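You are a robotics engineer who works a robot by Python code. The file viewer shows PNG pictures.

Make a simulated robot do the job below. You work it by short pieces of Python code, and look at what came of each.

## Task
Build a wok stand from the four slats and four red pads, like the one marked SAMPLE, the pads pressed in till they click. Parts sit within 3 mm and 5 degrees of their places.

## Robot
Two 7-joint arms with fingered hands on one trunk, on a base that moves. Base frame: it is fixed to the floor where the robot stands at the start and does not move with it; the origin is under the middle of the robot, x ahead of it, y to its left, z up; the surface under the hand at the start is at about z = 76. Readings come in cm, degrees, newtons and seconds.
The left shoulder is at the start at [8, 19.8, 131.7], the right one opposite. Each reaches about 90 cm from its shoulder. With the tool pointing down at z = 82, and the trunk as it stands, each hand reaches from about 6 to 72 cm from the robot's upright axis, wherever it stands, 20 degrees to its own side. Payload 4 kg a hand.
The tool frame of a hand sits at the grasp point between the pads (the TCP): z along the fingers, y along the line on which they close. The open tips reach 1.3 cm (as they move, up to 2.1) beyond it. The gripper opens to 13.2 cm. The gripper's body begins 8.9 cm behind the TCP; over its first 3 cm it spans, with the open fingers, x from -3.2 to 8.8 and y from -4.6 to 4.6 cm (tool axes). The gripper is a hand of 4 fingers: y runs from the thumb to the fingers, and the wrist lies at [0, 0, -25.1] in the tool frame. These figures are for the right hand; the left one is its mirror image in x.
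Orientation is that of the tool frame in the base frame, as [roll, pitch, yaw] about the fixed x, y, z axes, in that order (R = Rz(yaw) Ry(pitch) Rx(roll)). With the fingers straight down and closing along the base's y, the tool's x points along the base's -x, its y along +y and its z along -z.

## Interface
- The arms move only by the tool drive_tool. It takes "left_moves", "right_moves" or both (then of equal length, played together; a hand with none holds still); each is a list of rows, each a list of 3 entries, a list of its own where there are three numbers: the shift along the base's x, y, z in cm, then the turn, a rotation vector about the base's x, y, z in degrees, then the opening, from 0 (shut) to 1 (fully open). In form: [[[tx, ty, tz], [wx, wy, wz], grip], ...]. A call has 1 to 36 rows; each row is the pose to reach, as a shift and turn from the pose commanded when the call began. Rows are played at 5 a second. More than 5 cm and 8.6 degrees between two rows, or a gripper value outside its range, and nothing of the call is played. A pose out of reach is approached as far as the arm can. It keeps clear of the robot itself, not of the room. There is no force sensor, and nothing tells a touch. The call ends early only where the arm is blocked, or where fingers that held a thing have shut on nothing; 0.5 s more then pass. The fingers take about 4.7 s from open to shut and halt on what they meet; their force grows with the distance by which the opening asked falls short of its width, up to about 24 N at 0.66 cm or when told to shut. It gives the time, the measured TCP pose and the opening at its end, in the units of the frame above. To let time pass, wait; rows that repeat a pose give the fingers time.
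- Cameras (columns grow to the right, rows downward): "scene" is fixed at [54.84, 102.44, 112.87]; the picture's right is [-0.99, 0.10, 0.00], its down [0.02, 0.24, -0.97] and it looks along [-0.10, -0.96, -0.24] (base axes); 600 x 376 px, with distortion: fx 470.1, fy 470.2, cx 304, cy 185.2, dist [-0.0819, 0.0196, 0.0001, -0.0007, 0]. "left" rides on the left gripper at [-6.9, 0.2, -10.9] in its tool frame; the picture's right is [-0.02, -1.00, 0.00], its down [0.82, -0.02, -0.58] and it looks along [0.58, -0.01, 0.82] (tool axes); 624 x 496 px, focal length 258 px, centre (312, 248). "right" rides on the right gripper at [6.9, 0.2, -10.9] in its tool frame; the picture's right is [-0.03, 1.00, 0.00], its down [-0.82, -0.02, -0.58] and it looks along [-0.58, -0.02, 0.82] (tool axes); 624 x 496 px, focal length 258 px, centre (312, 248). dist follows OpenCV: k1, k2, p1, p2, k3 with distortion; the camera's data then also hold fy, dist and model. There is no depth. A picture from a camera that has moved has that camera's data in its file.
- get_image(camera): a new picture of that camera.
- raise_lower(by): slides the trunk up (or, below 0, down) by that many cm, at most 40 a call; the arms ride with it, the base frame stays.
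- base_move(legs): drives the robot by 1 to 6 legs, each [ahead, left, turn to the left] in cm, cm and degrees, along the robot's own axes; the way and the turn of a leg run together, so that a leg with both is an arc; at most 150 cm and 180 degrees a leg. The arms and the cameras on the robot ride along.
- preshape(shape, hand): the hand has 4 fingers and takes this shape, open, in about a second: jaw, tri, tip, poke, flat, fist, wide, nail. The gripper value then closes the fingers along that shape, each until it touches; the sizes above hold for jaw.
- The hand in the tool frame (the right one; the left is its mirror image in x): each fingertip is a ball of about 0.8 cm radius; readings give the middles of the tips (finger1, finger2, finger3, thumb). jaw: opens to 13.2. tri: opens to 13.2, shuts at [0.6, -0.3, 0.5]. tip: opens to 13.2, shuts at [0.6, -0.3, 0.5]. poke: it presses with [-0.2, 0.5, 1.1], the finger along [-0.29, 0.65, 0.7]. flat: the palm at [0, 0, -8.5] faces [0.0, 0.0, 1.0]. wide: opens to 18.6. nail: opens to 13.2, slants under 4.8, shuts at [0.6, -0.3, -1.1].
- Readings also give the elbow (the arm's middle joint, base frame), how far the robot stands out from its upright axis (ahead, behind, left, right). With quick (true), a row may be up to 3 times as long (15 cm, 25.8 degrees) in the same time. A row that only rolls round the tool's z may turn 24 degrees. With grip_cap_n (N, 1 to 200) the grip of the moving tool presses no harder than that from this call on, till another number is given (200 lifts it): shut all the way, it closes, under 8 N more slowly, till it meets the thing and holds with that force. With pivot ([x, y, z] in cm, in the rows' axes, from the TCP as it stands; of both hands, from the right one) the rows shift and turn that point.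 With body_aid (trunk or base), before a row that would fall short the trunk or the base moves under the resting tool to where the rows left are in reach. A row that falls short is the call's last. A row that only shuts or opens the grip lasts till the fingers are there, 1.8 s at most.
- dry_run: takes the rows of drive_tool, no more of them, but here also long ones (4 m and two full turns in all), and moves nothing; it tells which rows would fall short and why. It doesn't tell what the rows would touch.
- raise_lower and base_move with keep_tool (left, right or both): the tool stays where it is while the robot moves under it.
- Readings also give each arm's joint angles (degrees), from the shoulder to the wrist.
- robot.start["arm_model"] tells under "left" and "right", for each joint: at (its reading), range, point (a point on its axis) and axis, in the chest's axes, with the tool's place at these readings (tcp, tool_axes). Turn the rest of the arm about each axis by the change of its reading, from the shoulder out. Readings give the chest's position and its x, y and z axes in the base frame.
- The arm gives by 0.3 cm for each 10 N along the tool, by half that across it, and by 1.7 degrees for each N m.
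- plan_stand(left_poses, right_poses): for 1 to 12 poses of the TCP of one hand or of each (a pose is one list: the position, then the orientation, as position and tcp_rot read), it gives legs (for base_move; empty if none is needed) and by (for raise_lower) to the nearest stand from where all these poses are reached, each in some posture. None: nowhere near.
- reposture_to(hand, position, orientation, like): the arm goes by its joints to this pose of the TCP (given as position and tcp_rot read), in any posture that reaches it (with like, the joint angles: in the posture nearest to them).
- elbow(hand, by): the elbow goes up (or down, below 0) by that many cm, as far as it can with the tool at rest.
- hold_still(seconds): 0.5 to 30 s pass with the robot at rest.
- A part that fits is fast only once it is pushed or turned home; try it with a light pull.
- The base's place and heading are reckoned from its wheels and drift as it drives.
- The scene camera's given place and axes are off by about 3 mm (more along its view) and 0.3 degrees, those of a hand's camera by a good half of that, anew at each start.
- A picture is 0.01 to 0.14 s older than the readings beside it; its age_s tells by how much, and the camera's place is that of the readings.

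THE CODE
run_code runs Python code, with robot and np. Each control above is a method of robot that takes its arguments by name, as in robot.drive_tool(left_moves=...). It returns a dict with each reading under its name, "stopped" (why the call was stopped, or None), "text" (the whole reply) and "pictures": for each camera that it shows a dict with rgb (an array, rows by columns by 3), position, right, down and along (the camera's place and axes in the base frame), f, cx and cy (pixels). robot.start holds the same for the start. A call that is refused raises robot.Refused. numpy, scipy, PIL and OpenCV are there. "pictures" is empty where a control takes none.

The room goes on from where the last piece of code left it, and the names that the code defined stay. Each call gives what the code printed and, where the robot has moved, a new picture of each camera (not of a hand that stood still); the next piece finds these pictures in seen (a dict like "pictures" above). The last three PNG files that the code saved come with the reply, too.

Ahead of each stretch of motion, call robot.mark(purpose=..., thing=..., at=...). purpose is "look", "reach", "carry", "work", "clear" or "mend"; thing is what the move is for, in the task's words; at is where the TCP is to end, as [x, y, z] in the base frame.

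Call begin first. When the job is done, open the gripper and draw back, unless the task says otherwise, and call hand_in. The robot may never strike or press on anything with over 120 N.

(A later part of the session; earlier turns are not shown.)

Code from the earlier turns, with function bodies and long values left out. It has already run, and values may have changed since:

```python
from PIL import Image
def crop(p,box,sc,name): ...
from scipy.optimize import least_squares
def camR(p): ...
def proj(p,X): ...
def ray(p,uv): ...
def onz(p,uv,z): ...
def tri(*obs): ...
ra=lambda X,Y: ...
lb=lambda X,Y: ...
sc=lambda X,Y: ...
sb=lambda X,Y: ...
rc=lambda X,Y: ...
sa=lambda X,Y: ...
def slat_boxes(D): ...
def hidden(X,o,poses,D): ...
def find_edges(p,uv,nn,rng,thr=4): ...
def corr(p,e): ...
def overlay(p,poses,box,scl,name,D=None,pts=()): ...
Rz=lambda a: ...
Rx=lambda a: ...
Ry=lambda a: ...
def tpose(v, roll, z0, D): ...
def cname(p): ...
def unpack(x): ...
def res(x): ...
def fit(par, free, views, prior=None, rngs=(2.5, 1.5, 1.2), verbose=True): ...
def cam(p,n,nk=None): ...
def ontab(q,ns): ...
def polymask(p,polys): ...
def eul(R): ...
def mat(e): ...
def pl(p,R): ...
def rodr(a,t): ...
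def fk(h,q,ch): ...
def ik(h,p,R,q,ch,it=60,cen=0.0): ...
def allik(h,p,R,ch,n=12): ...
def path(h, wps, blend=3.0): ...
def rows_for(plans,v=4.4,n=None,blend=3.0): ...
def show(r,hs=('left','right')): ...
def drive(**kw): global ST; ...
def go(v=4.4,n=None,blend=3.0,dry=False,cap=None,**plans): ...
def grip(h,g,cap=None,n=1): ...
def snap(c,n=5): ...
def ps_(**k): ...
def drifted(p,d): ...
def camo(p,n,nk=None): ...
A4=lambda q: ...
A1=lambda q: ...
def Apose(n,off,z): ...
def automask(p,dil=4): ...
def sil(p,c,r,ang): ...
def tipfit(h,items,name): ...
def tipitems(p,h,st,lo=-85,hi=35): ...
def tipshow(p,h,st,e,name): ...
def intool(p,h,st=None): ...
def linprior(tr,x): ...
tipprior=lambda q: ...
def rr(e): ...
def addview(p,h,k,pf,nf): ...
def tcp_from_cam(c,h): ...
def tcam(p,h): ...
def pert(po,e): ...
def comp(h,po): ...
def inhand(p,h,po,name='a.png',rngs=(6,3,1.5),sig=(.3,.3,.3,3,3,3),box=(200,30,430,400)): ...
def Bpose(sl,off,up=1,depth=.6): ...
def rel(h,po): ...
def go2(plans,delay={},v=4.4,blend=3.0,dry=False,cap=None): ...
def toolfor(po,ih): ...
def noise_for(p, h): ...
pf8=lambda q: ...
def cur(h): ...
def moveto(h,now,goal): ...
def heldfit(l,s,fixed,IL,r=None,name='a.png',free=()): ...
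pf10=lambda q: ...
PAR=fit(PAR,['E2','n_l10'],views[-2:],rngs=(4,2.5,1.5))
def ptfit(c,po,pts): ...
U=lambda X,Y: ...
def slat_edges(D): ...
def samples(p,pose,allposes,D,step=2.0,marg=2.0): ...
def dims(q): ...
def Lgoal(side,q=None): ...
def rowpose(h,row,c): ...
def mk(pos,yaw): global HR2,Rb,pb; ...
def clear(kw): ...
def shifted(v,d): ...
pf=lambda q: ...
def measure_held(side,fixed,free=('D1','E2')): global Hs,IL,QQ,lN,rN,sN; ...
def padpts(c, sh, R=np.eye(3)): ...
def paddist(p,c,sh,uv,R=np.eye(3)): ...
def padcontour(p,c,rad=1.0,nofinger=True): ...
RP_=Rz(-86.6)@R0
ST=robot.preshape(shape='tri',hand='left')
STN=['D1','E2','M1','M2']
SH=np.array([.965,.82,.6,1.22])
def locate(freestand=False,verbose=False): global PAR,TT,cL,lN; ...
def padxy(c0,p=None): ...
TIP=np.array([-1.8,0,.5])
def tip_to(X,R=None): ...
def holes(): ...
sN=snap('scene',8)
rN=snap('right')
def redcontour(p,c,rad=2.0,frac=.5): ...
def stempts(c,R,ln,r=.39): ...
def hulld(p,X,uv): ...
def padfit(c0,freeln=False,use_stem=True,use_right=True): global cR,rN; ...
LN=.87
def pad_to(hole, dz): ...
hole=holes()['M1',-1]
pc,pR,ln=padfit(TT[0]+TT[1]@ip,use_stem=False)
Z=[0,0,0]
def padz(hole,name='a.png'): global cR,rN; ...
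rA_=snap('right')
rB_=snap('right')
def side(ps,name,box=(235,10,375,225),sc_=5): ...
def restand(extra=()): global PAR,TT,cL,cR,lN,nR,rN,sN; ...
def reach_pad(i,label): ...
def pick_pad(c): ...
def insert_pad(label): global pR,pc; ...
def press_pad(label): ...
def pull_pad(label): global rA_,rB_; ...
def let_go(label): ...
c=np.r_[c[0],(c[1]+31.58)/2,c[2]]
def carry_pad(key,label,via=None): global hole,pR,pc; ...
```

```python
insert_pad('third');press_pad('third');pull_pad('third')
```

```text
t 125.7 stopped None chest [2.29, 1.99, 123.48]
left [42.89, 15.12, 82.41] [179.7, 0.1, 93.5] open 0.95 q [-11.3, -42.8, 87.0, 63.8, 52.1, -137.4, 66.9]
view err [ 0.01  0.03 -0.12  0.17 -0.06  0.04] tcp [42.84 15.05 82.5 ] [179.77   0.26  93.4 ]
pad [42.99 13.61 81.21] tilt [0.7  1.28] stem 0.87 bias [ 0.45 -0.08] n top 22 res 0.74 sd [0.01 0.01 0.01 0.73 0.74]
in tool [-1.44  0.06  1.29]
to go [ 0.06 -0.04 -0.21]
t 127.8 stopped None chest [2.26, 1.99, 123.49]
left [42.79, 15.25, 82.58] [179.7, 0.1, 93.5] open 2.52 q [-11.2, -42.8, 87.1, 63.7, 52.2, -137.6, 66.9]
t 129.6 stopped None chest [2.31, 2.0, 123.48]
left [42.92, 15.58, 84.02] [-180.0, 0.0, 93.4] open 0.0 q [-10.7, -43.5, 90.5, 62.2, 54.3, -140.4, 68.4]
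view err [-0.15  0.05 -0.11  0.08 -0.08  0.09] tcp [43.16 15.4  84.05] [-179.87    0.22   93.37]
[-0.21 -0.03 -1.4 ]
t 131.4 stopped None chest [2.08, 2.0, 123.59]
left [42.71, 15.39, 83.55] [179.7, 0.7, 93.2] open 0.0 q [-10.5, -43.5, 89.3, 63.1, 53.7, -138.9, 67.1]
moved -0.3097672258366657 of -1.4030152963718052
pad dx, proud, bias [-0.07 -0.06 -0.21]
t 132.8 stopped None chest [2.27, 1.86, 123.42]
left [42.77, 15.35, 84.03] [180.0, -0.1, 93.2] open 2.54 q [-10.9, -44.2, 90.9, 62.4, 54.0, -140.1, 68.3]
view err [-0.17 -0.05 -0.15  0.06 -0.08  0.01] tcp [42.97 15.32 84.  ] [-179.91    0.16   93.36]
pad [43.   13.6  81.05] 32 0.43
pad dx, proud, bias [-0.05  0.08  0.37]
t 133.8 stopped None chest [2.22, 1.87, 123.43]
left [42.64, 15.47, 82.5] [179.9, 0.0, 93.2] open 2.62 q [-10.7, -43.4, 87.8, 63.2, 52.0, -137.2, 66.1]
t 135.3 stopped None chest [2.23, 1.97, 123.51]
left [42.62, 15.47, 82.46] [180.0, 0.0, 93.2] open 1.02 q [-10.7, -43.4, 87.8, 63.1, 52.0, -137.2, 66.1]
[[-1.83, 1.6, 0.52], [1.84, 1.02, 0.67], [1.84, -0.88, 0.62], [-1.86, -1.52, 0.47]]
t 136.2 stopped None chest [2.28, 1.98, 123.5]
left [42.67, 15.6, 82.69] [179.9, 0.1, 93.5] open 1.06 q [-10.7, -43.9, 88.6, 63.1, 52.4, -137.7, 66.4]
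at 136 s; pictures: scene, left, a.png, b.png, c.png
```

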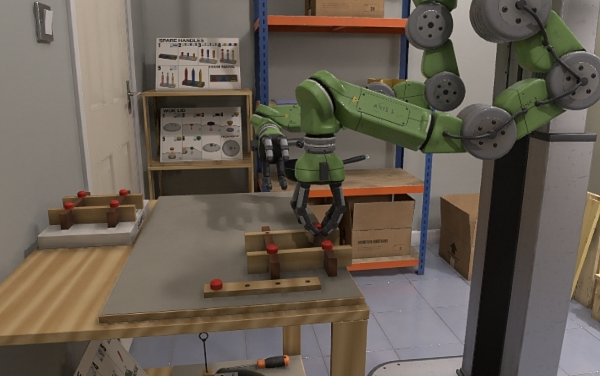

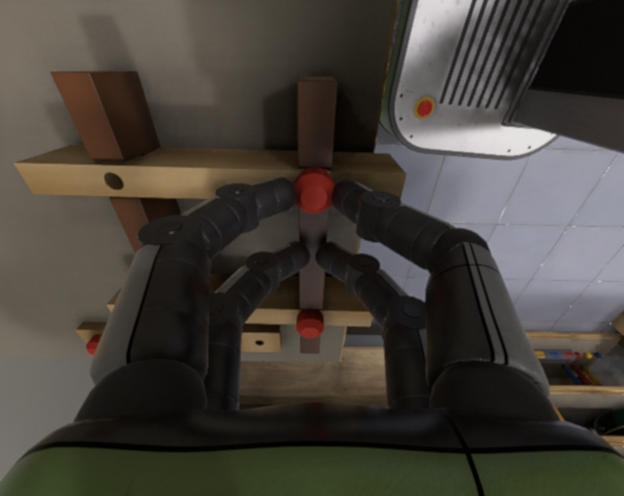

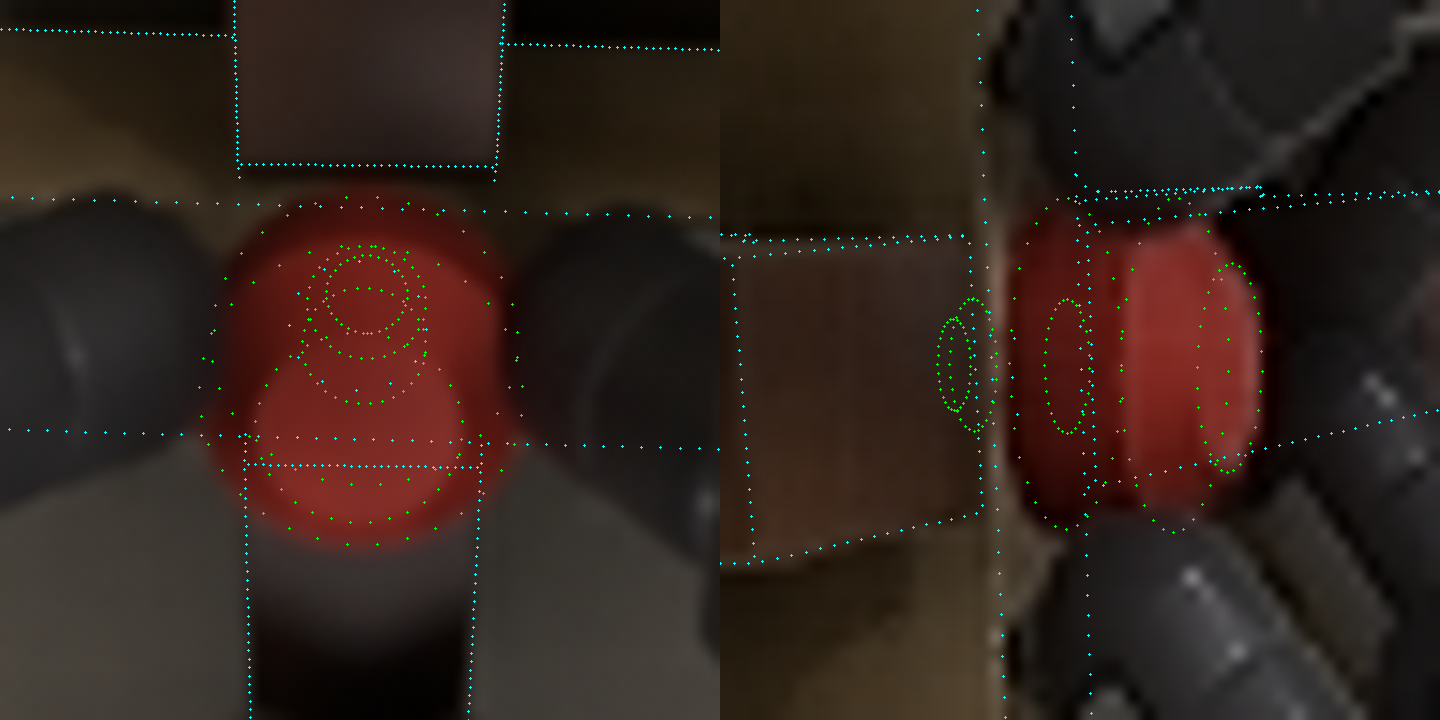

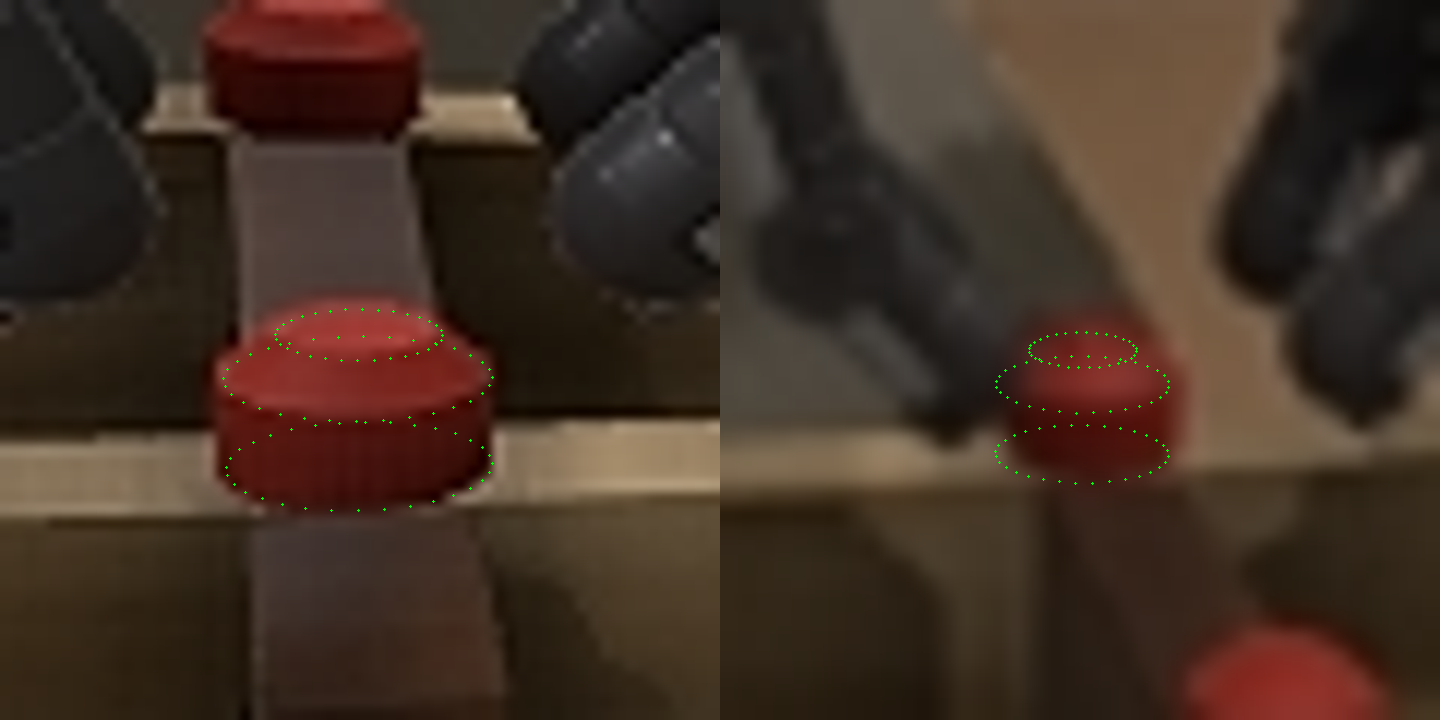

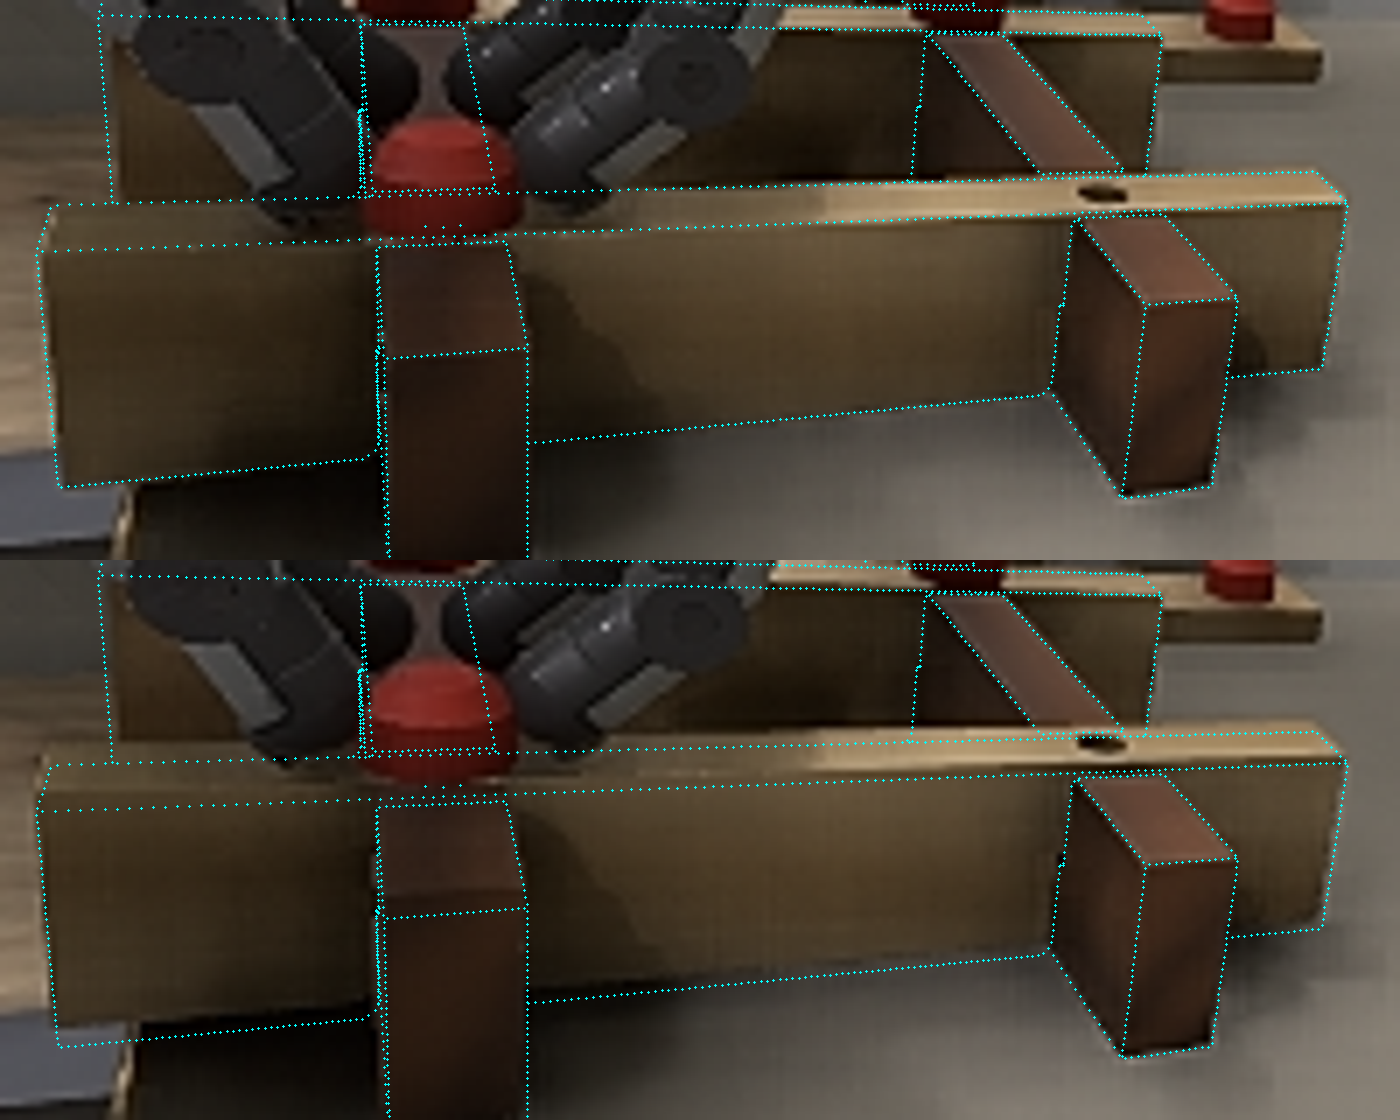

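```python
let_go('third');c=reach_pad(3,'fourth');c=np.r_[c[0],(c[1]+31.87)/2,c[2]];pick_pad(c);carry_pad(('M2',1),'fourth')
```

```text
t 136.8 stopped None chest [2.26, 1.98, 123.52]
left [42.66, 15.51, 82.38] [179.9, 0.0, 93.3] open 1.06 q [-10.6, -43.7, 87.9, 63.4, 51.9, -137.1, 65.9]
t 138.1 stopped None chest [2.23, 1.97, 123.51]
left [42.61, 15.46, 82.39] [179.9, 0.2, 93.3] open 3.23 q [-10.6, -43.7, 87.9, 63.3, 51.9, -137.0, 65.9]
t 140.9 stopped None chest [2.35, 2.04, 123.51]
left [61.56, 33.96, 81.52] [-180.0, -0.2, 93.4] open 3.02 q [13.4, 16.9, 52.2, 31.2, 43.5, -124.5, 33.6]
stand shift [[-0.09, 0.04, -0.55], [-0.05, 0.06, -0.27], [-0.0, 0.03, -0.4], [-0.13, 0.03, -0.09]]
pad [61.46 31.91 78.48] 32 0.24
tip mid [61.53 32.07 80.85]
t 142.1 stopped None chest [2.36, 2.05, 123.51]
left [61.3, 33.77, 80.13] [179.8, -0.2, 93.4] open 2.64 q [13.3, 16.1, 50.8, 32.0, 42.1, -122.2, 32.3]
view err [ 0.03 -0.03 -0.05  0.02  0.02  0.01] tcp [61.31 33.69 80.02] [179.98  -0.05  93.36]
pad [61.54 31.91 78.48] 32 0.32
rest [ 0.12  0.01 -0.17]
t 144.0 stopped None chest [2.32, 2.04, 123.51]
left [61.54, 33.86, 79.95] [179.9, -0.1, 93.4] open 0.95 q [13.3, 16.9, 50.0, 31.6, 41.8, -121.7, 32.0]
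[[-1.81, 1.62, 0.48], [1.75, 0.71, 0.46], [1.88, -0.48, 0.5], [-1.9, -1.68, 0.52]]
t 146.8 stopped None chest [2.33, 2.0, 123.51]
left [52.64, 15.86, 83.69] [179.6, 0.0, 93.3] open 0.92 q [-7.7, -16.6, 84.3, 37.5, 48.5, -132.2, 59.7]
[[-1.81, 1.62, 0.48], [1.75, 0.71, 0.46], [1.82, -0.45, 0.43], [-1.91, -1.48, 0.55]]
stand shift [[-0.0, 0.02, -0.06], [-0.02, -0.06, -0.17], [-0.02, 0.09, -0.11], [-0.03, 0.0, 0.02]]
pad [52.84 14.01 82.31] tilt [ 1.69 -1.29] stem 0.87 bias [ 0.84 -0.15] n top 22 res 0.59 sd [0.01 0.01 0.02 0.71 0.65]
in tool [-1.76  0.04  1.41]
to go [-0.01  0.13 -1.31]
at 147 s; pictures: scene, left, a.png
```

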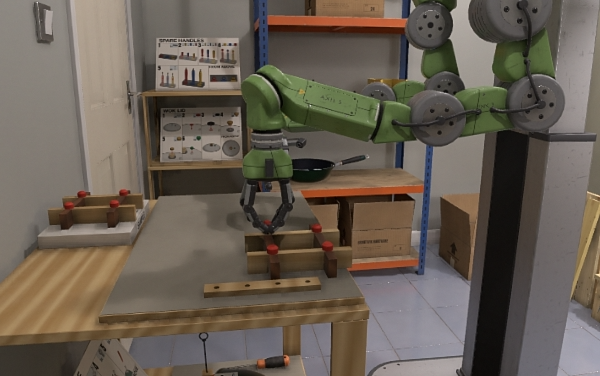

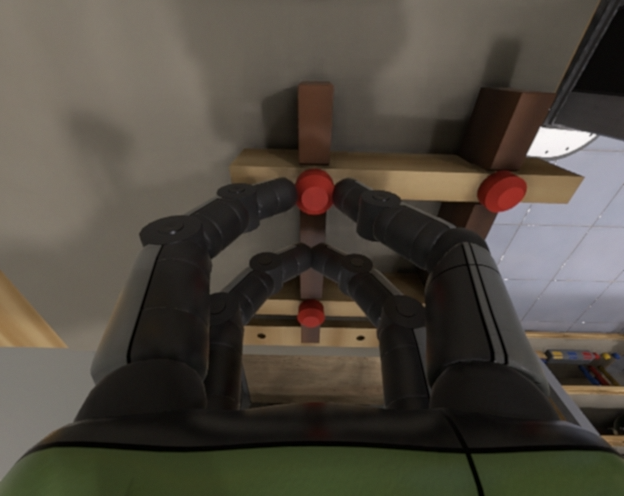

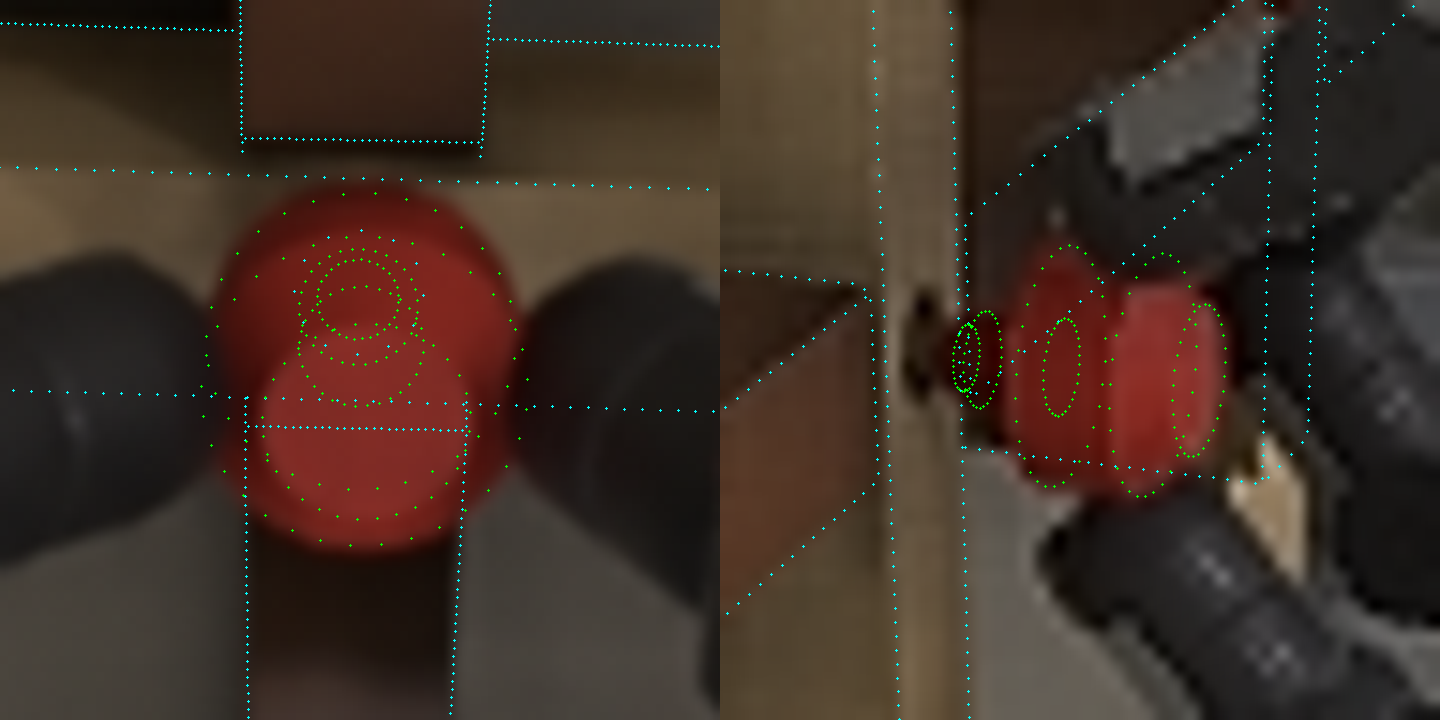

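```python
insert_pad('fourth');press_pad('fourth');pull_pad('fourth')
```

```text
t 148.1 stopped None chest [2.35, 2.02, 123.5]
left [52.67, 15.95, 82.47] [179.6, 0.0, 93.3] open 0.92 q [-7.6, -16.4, 82.3, 38.0, 47.2, -130.2, 58.2]
view err [ 0.03 -0.01 -0.06  0.07  0.09 -0.02] tcp [52.72 15.83 82.56] [179.8    0.21  93.52]
pad [52.86 14.05 81.2 ] tilt [ 1.18 -0.52] stem 0.87 bias [0.7  0.06] n top 22 res 0.6 sd [0.01 0.01 0.02 0.66 0.71]
in tool [-1.78  0.02  1.36]
to go [-0.02  0.1  -0.2 ]
t 149.6 stopped None chest [2.36, 2.02, 123.5]
left [52.68, 15.91, 82.49] [179.6, 0.0, 93.3] open 2.86 q [-7.6, -16.4, 82.3, 38.0, 47.1, -130.1, 58.1]
t 151.9 stopped None chest [2.37, 2.02, 123.5]
left [52.79, 16.09, 84.04] [179.6, 0.0, 93.3] open 0.0 q [-7.4, -16.4, 84.9, 36.9, 48.8, -132.6, 59.6]
view err [-0.18 -0.12 -0.03  0.12  0.04 -0.21] tcp [52.98 15.99 84.06] [179.73   0.26  93.59]
[-0.23 -0.03 -1.42]
t 153.2 stopped None chest [2.11, 2.04, 123.51]
left [52.53, 16.03, 83.54] [179.1, 0.7, 93.3] open 0.0 q [-7.2, -16.8, 84.1, 37.7, 48.3, -131.1, 58.4]
moved -0.45457816219433766 of -1.4151158120203888
pad dx, proud, bias [-0.06 -0.02 -0.12]
t 154.5 stopped None chest [2.4, 1.91, 123.46]
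left [52.57, 16.12, 83.81] [179.8, 0.1, 93.3] open 2.56 q [-7.4, -17.3, 85.4, 37.1, 48.6, -132.3, 59.4]
view err [-0.13  0.06 -0.02  0.09  0.01 -0.1 ] tcp [52.75 16.01 83.92] [179.79   0.21  93.5 ]
pad [52.82 14.2  81.05] 32 0.46
pad dx, proud, bias [-0.05  0.11  0.18]
t 155.5 stopped None chest [2.42, 1.99, 123.64]
left [52.48, 16.03, 82.36] [179.6, 0.2, 93.3] open 2.61 q [-7.5, -17.2, 83.1, 37.9, 46.9, -129.8, 57.7]
t 157.1 stopped None chest [2.43, 1.98, 123.63]
left [52.4, 16.09, 82.4] [179.6, 0.2, 93.4] open 1.19 q [-7.4, -17.1, 83.1, 37.8, 47.0, -129.7, 57.7]
[[-1.82, 1.6, 0.42], [1.8, 0.97, 0.65], [1.85, -0.87, 0.58], [-1.8, -1.61, 0.53]]
t 158.1 stopped None chest [2.47, 2.0, 123.63]
left [52.47, 16.11, 82.55] [179.6, 0.2, 93.4] open 1.19 q [-7.4, -17.3, 83.5, 37.7, 47.2, -130.0, 57.9]
at 158 s; pictures: scene, left, a.png, b.png, c.png
```

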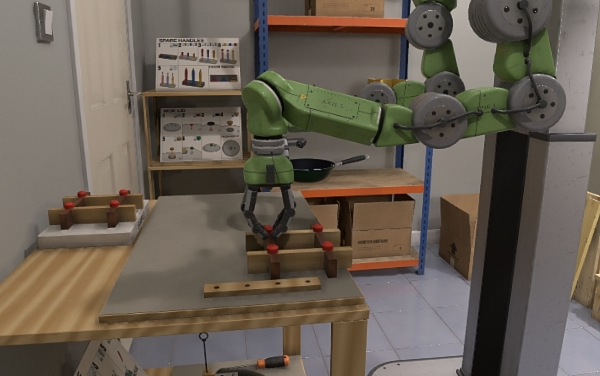

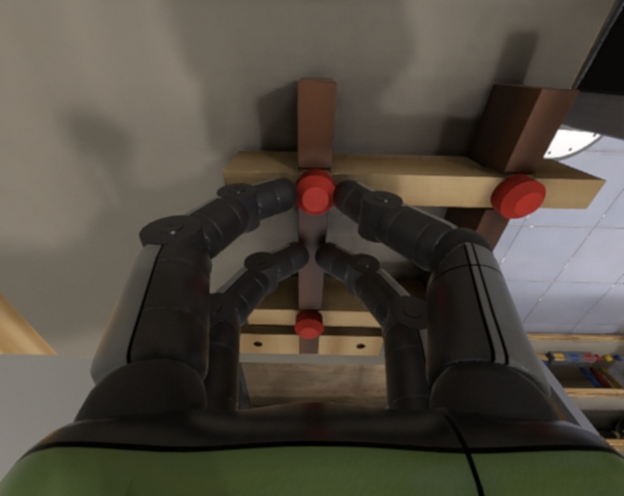

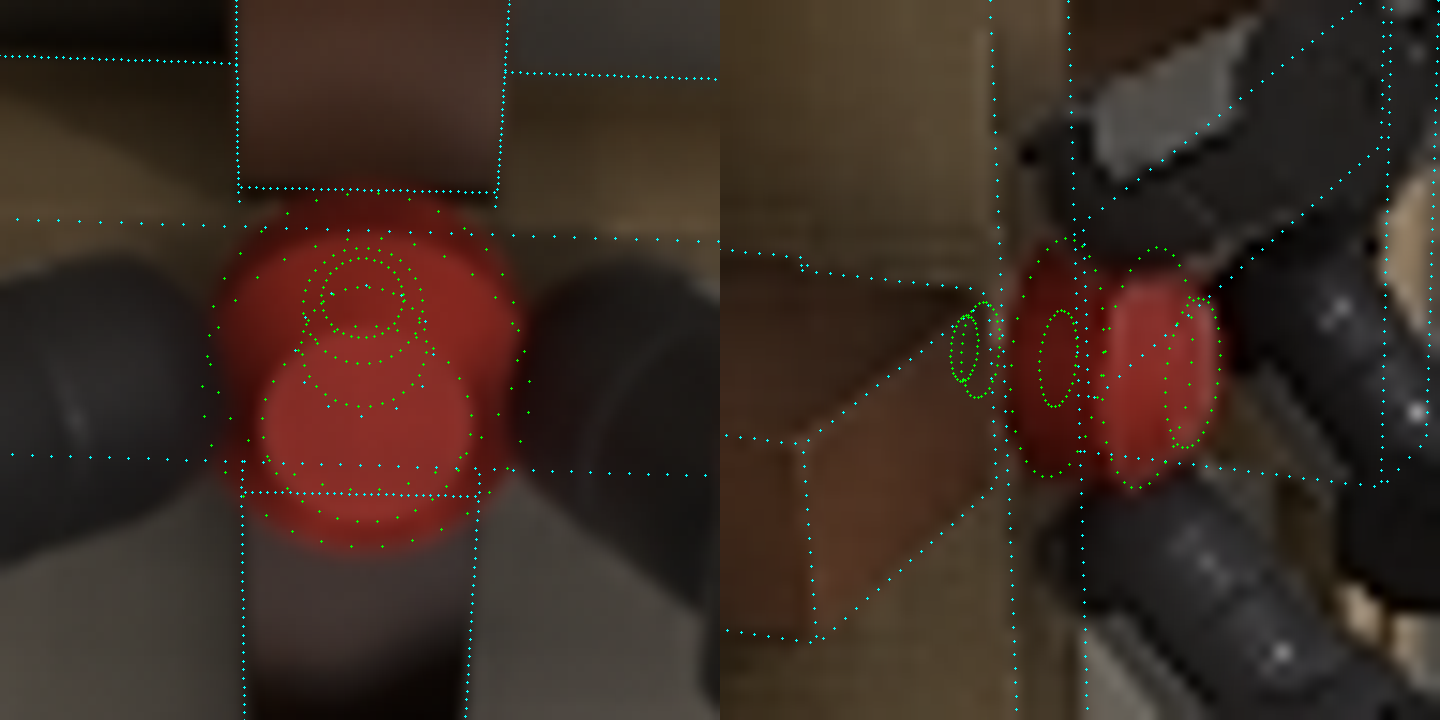

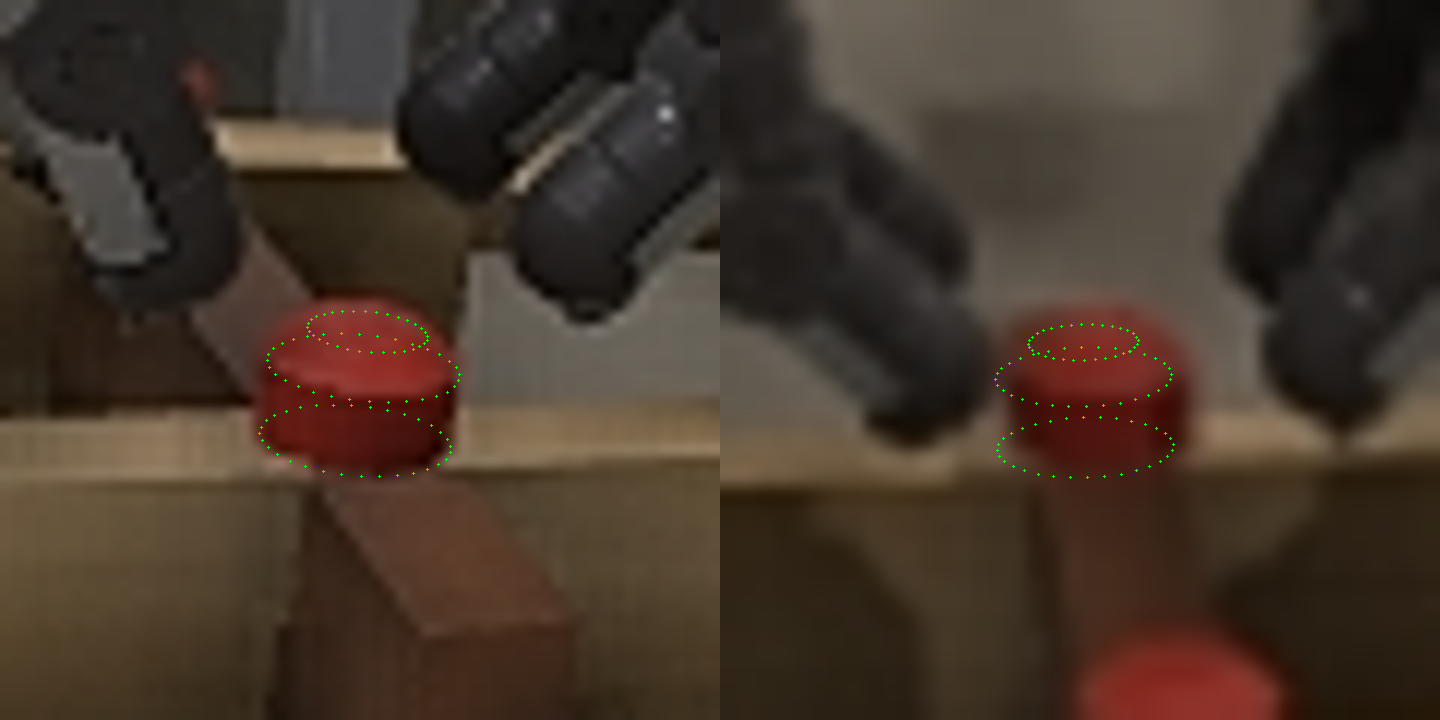

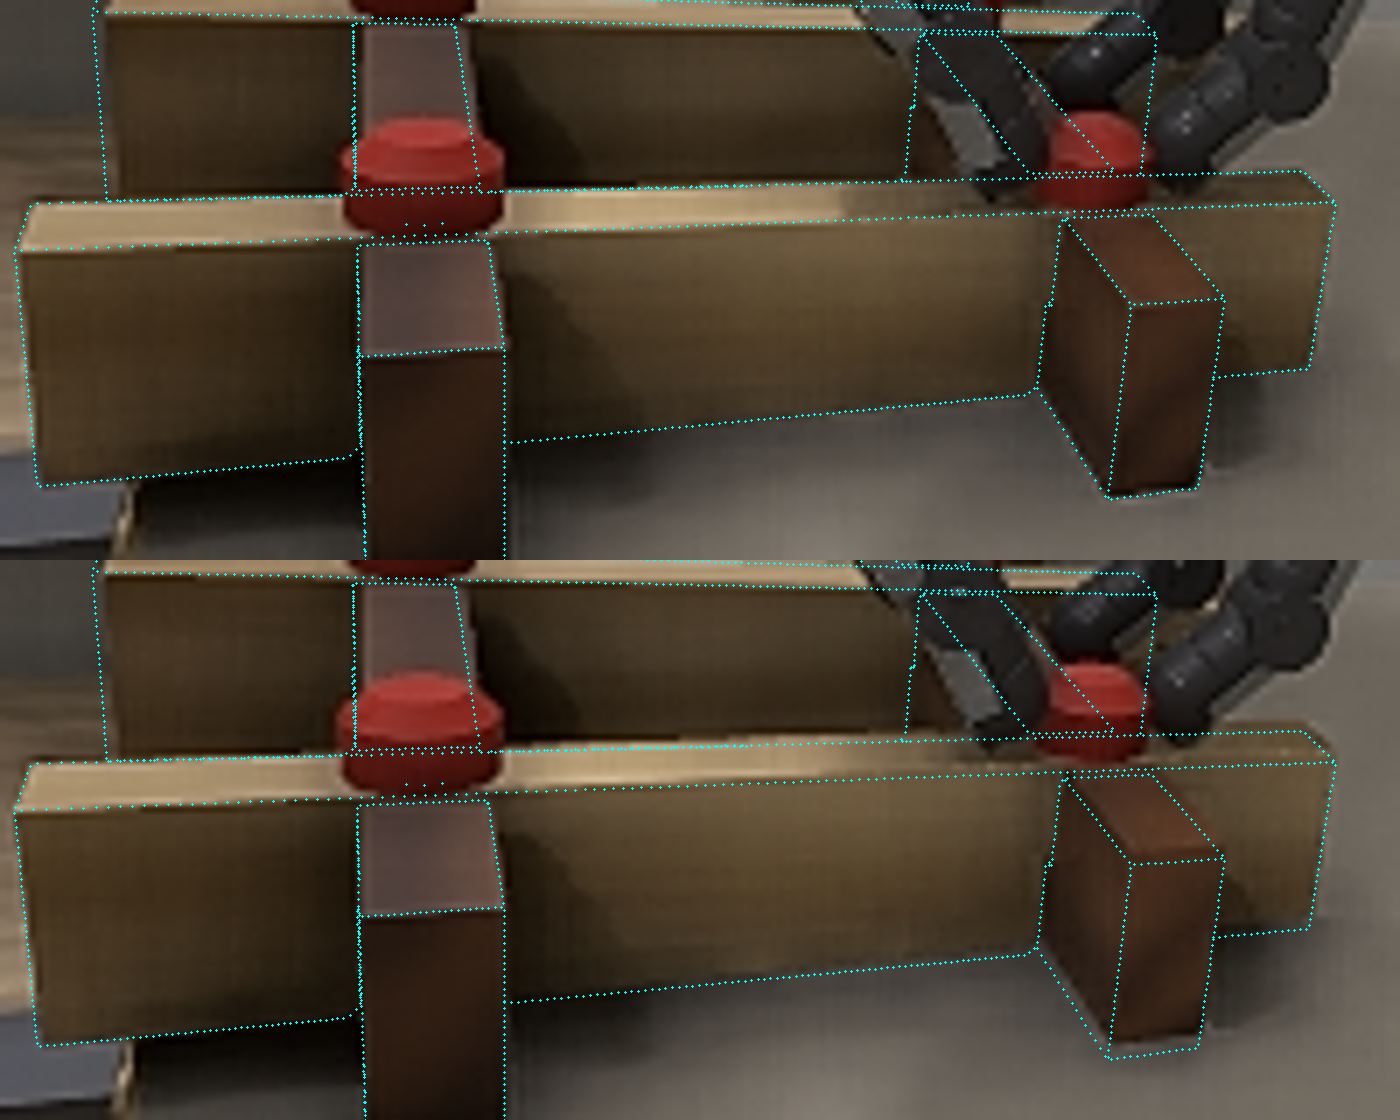

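```python
let_go('fourth')
pl_,Rl=cur('left');tg=np.array([51,20,91.])
robot.mark(purpose='clear',thing='wok stand',at=tg.tolist())
go(left=[(pl_+[0,0,3],Rl,.4),(tg,Rl,1.0)],v=2,blend=2)
restand()
B=ontab(PAR,STN);q=dict(PAR,**{'e%d'%i:np.zeros(6) for i in range(4)});pf=lambda q:[pert(B[i],q['e%d'%i]) for i in range(4)]
cS=camo(sN,'scene')(PAR)
q=fit(q,['e%d'%i for i in range(4)],[(lambda q:cL,pf,.5,4),(lambda q:cR,pf,.4,4),(lambda q:cS,pf,.3,4)],rngs=(2,1.5),verbose=False)
F=pf(q)
for n,(R,c) in zip(STN,F): print(n,F[0][0].T@(c-F[0][1]),eul(F[0][0].T@R),'z',round(c[2],2))
def proud(c,h):
    u=redcontour(c,h+[0,0,.1],rad=1.6);return least_squares(lambda x:np.r_[(hulld(c,padpts(h+[x[0],0,x[1]],SH),u)-x[2])/.4,x[2]/.5],[0,.1,0],loss='soft_l1').x
print('built',[proud(cS,h).round(2).tolist() for h in holes().values()])
def samp(q):
    v=q['sm'];R=Rz(v[3]);return [(R@Rz(90),v[:3]+R@[s*5,0,0]) for s in(-1,1)]+[(R@Rx(180),v[:3]+R@[0,s*5,0]) for s in(-1,1)]
pts=[((9.48,5.8,1.78),sa(184,281)[1]),((-9.48,5.8,1.78),sa(876,252)[1]),((9.48,-4.2,1.78),sa(300,187)[1]),((-9.48,-4.2,1.78),sa(936,163)[1]),((5.8,9.48,-1.78),sa(289,437)[1]),((-4.2,9.48,-1.78),sa(664,421)[1])]
o=least_squares(lambda v:np.concatenate([proj(cS,v[:3]+Rz(v[3])@a)[0]-u for a,u in pts]),[96,-9,81,3]);sM=dict(cS,mask=None)
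q=fit(dict(PAR,sm=o.x),['sm'],[(lambda q:sM,samp,.3,4)],rngs=(2,1.2))
v=q['sm'];print('sample',[proud(cS,v[:3]+Rz(v[3])@[a,b,1.784]).round(2).tolist() for b in(5,-5) for a in(-5,5)])
crop(sN,(25,175,365,305),4,'a.png');Image.fromarray(np.rot90(rN['rgb'][5:225,235:385])).resize((1320,900),Image.BICUBIC).save('b.png');overlay(cS,samp(q),(35,180,150,240),10,'c.png')
```

```text
t 159.2 stopped None chest [2.41, 1.98, 123.63]
left [52.56, 16.2, 82.4] [179.6, 0.1, 93.4] open 1.19 q [-7.4, -16.6, 81.6, 39.3, 47.7, -130.9, 58.4]
t 160.6 stopped None chest [2.47, 1.99, 123.62]
left [52.43, 16.1, 82.27] [179.8, 0.2, 93.4] open 2.47 q [-7.4, -16.8, 81.3, 39.7, 47.6, -130.6, 58.3]
t 162.9 stopped None chest [2.45, 2.0, 123.63]
left [50.95, 19.91, 91.07] [179.8, 0.2, 93.4] open 12.21 q [-2.3, -20.6, 95.4, 39.9, 63.5, -151.8, 69.2]
stand shift [[-0.12, 0.02, -0.83], [-0.14, 0.04, -0.98], [-0.02, -0.02, 0.32], [-0.25, 0.01, 0.29]]
D1 [0. 0. 0.] [0. 0. 0.] z 79.21
E2 [ 0.09 -9.99  0.04] [-0.38 -0.01  0.08] z 79.22
M1 [ 5.02 -5.05  0.03] [-179.69   -0.29  -89.61] z 79.22
M2 [-4.94 -4.97  0.04] [-179.7    -0.23  -89.3 ] z 79.23
built [[-0.04, 0.17, 0.33], [-0.07, 0.17, 0.45], [-0.01, 0.13, 0.33], [-0.02, 0.09, 0.18]]
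n,med px [(232, 0.17)]
sm [92.375 -7.39  80.813  3.302] +- [0.064 0.167 0.052 0.105]
sample [[-0.09, 0.15, 0.49], [-0.1, 0.11, 0.4], [-0.11, 0.04, 0.21], [-0.1, 0.03, 0.14]]
at 163 s; pictures: scene, left, a.png, b.png, c.png
```

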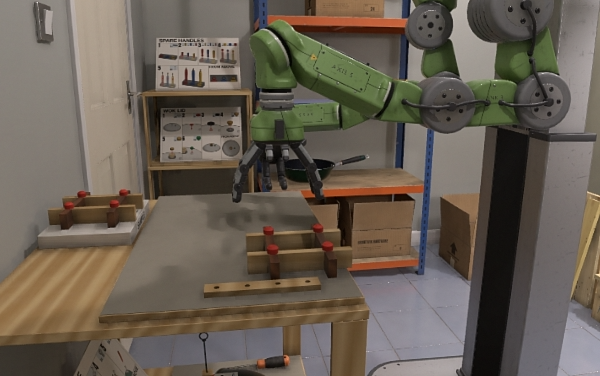

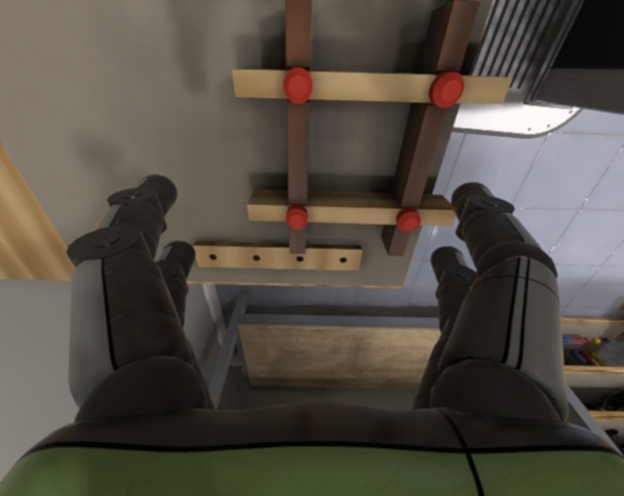

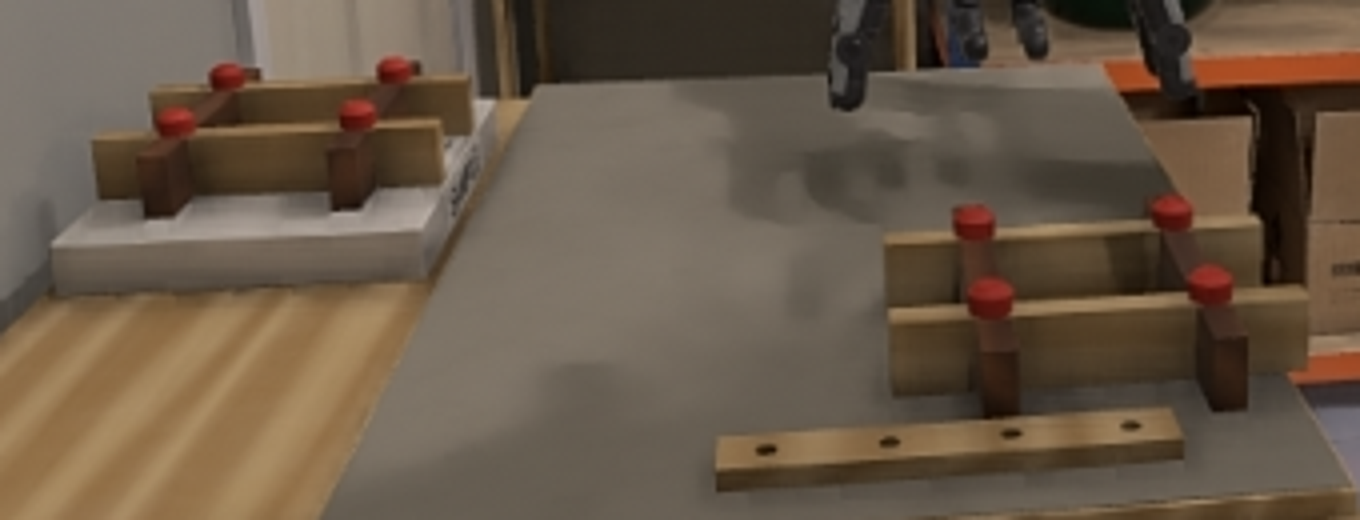

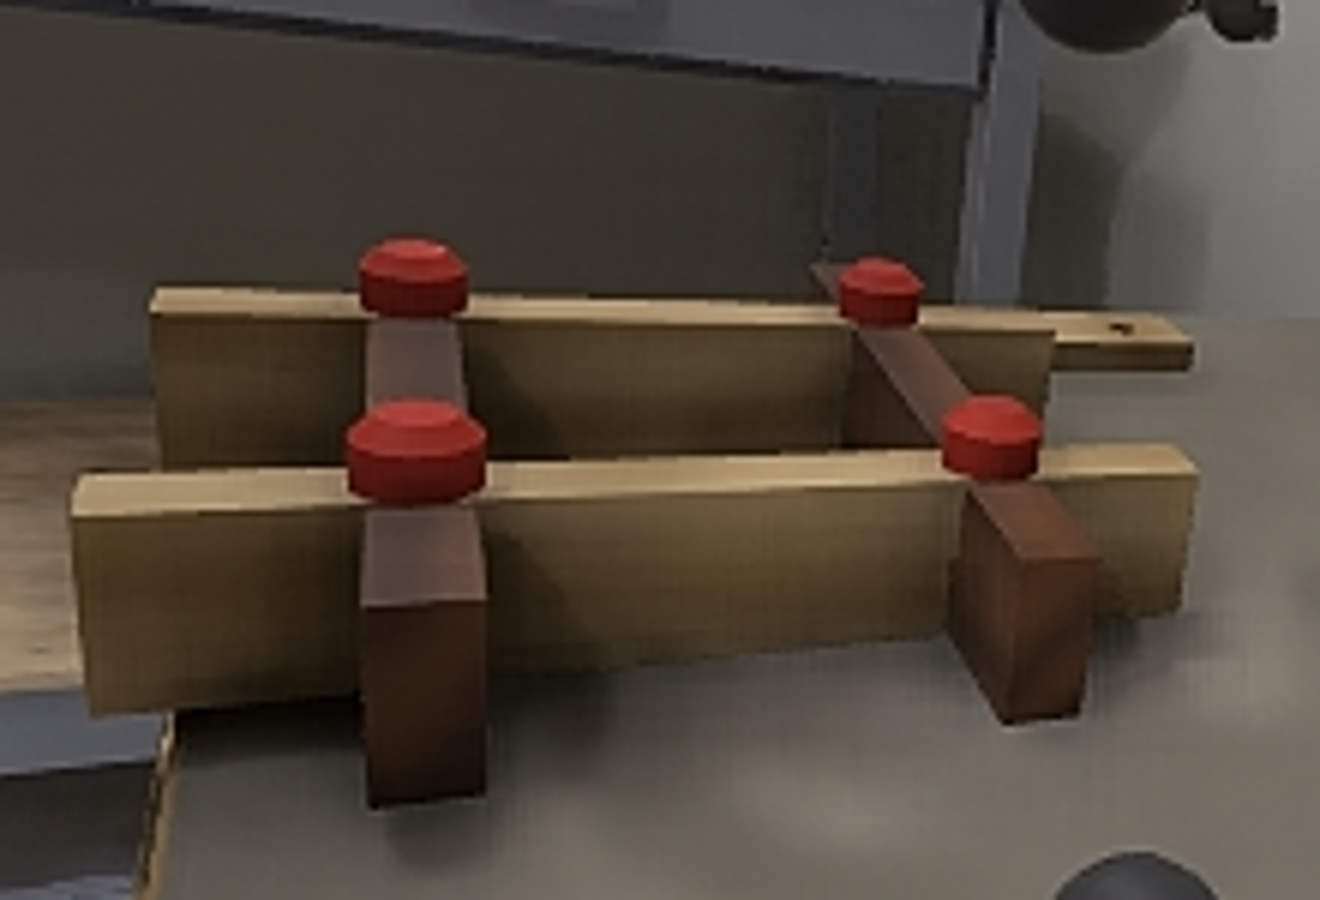

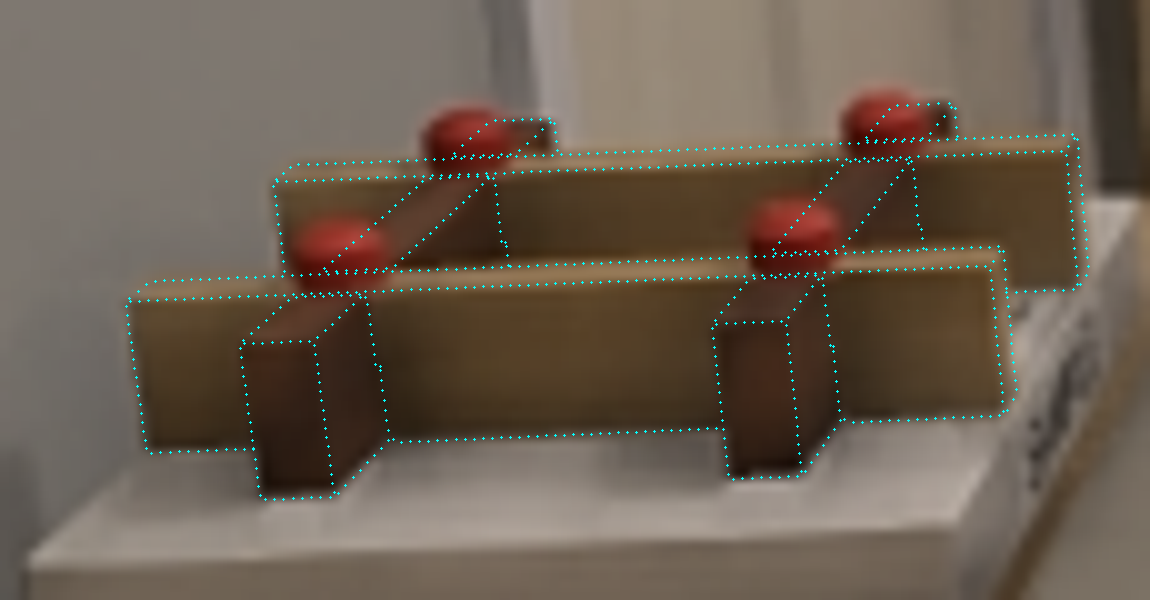

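Request:
hand_in()

```text
Handed in.
```

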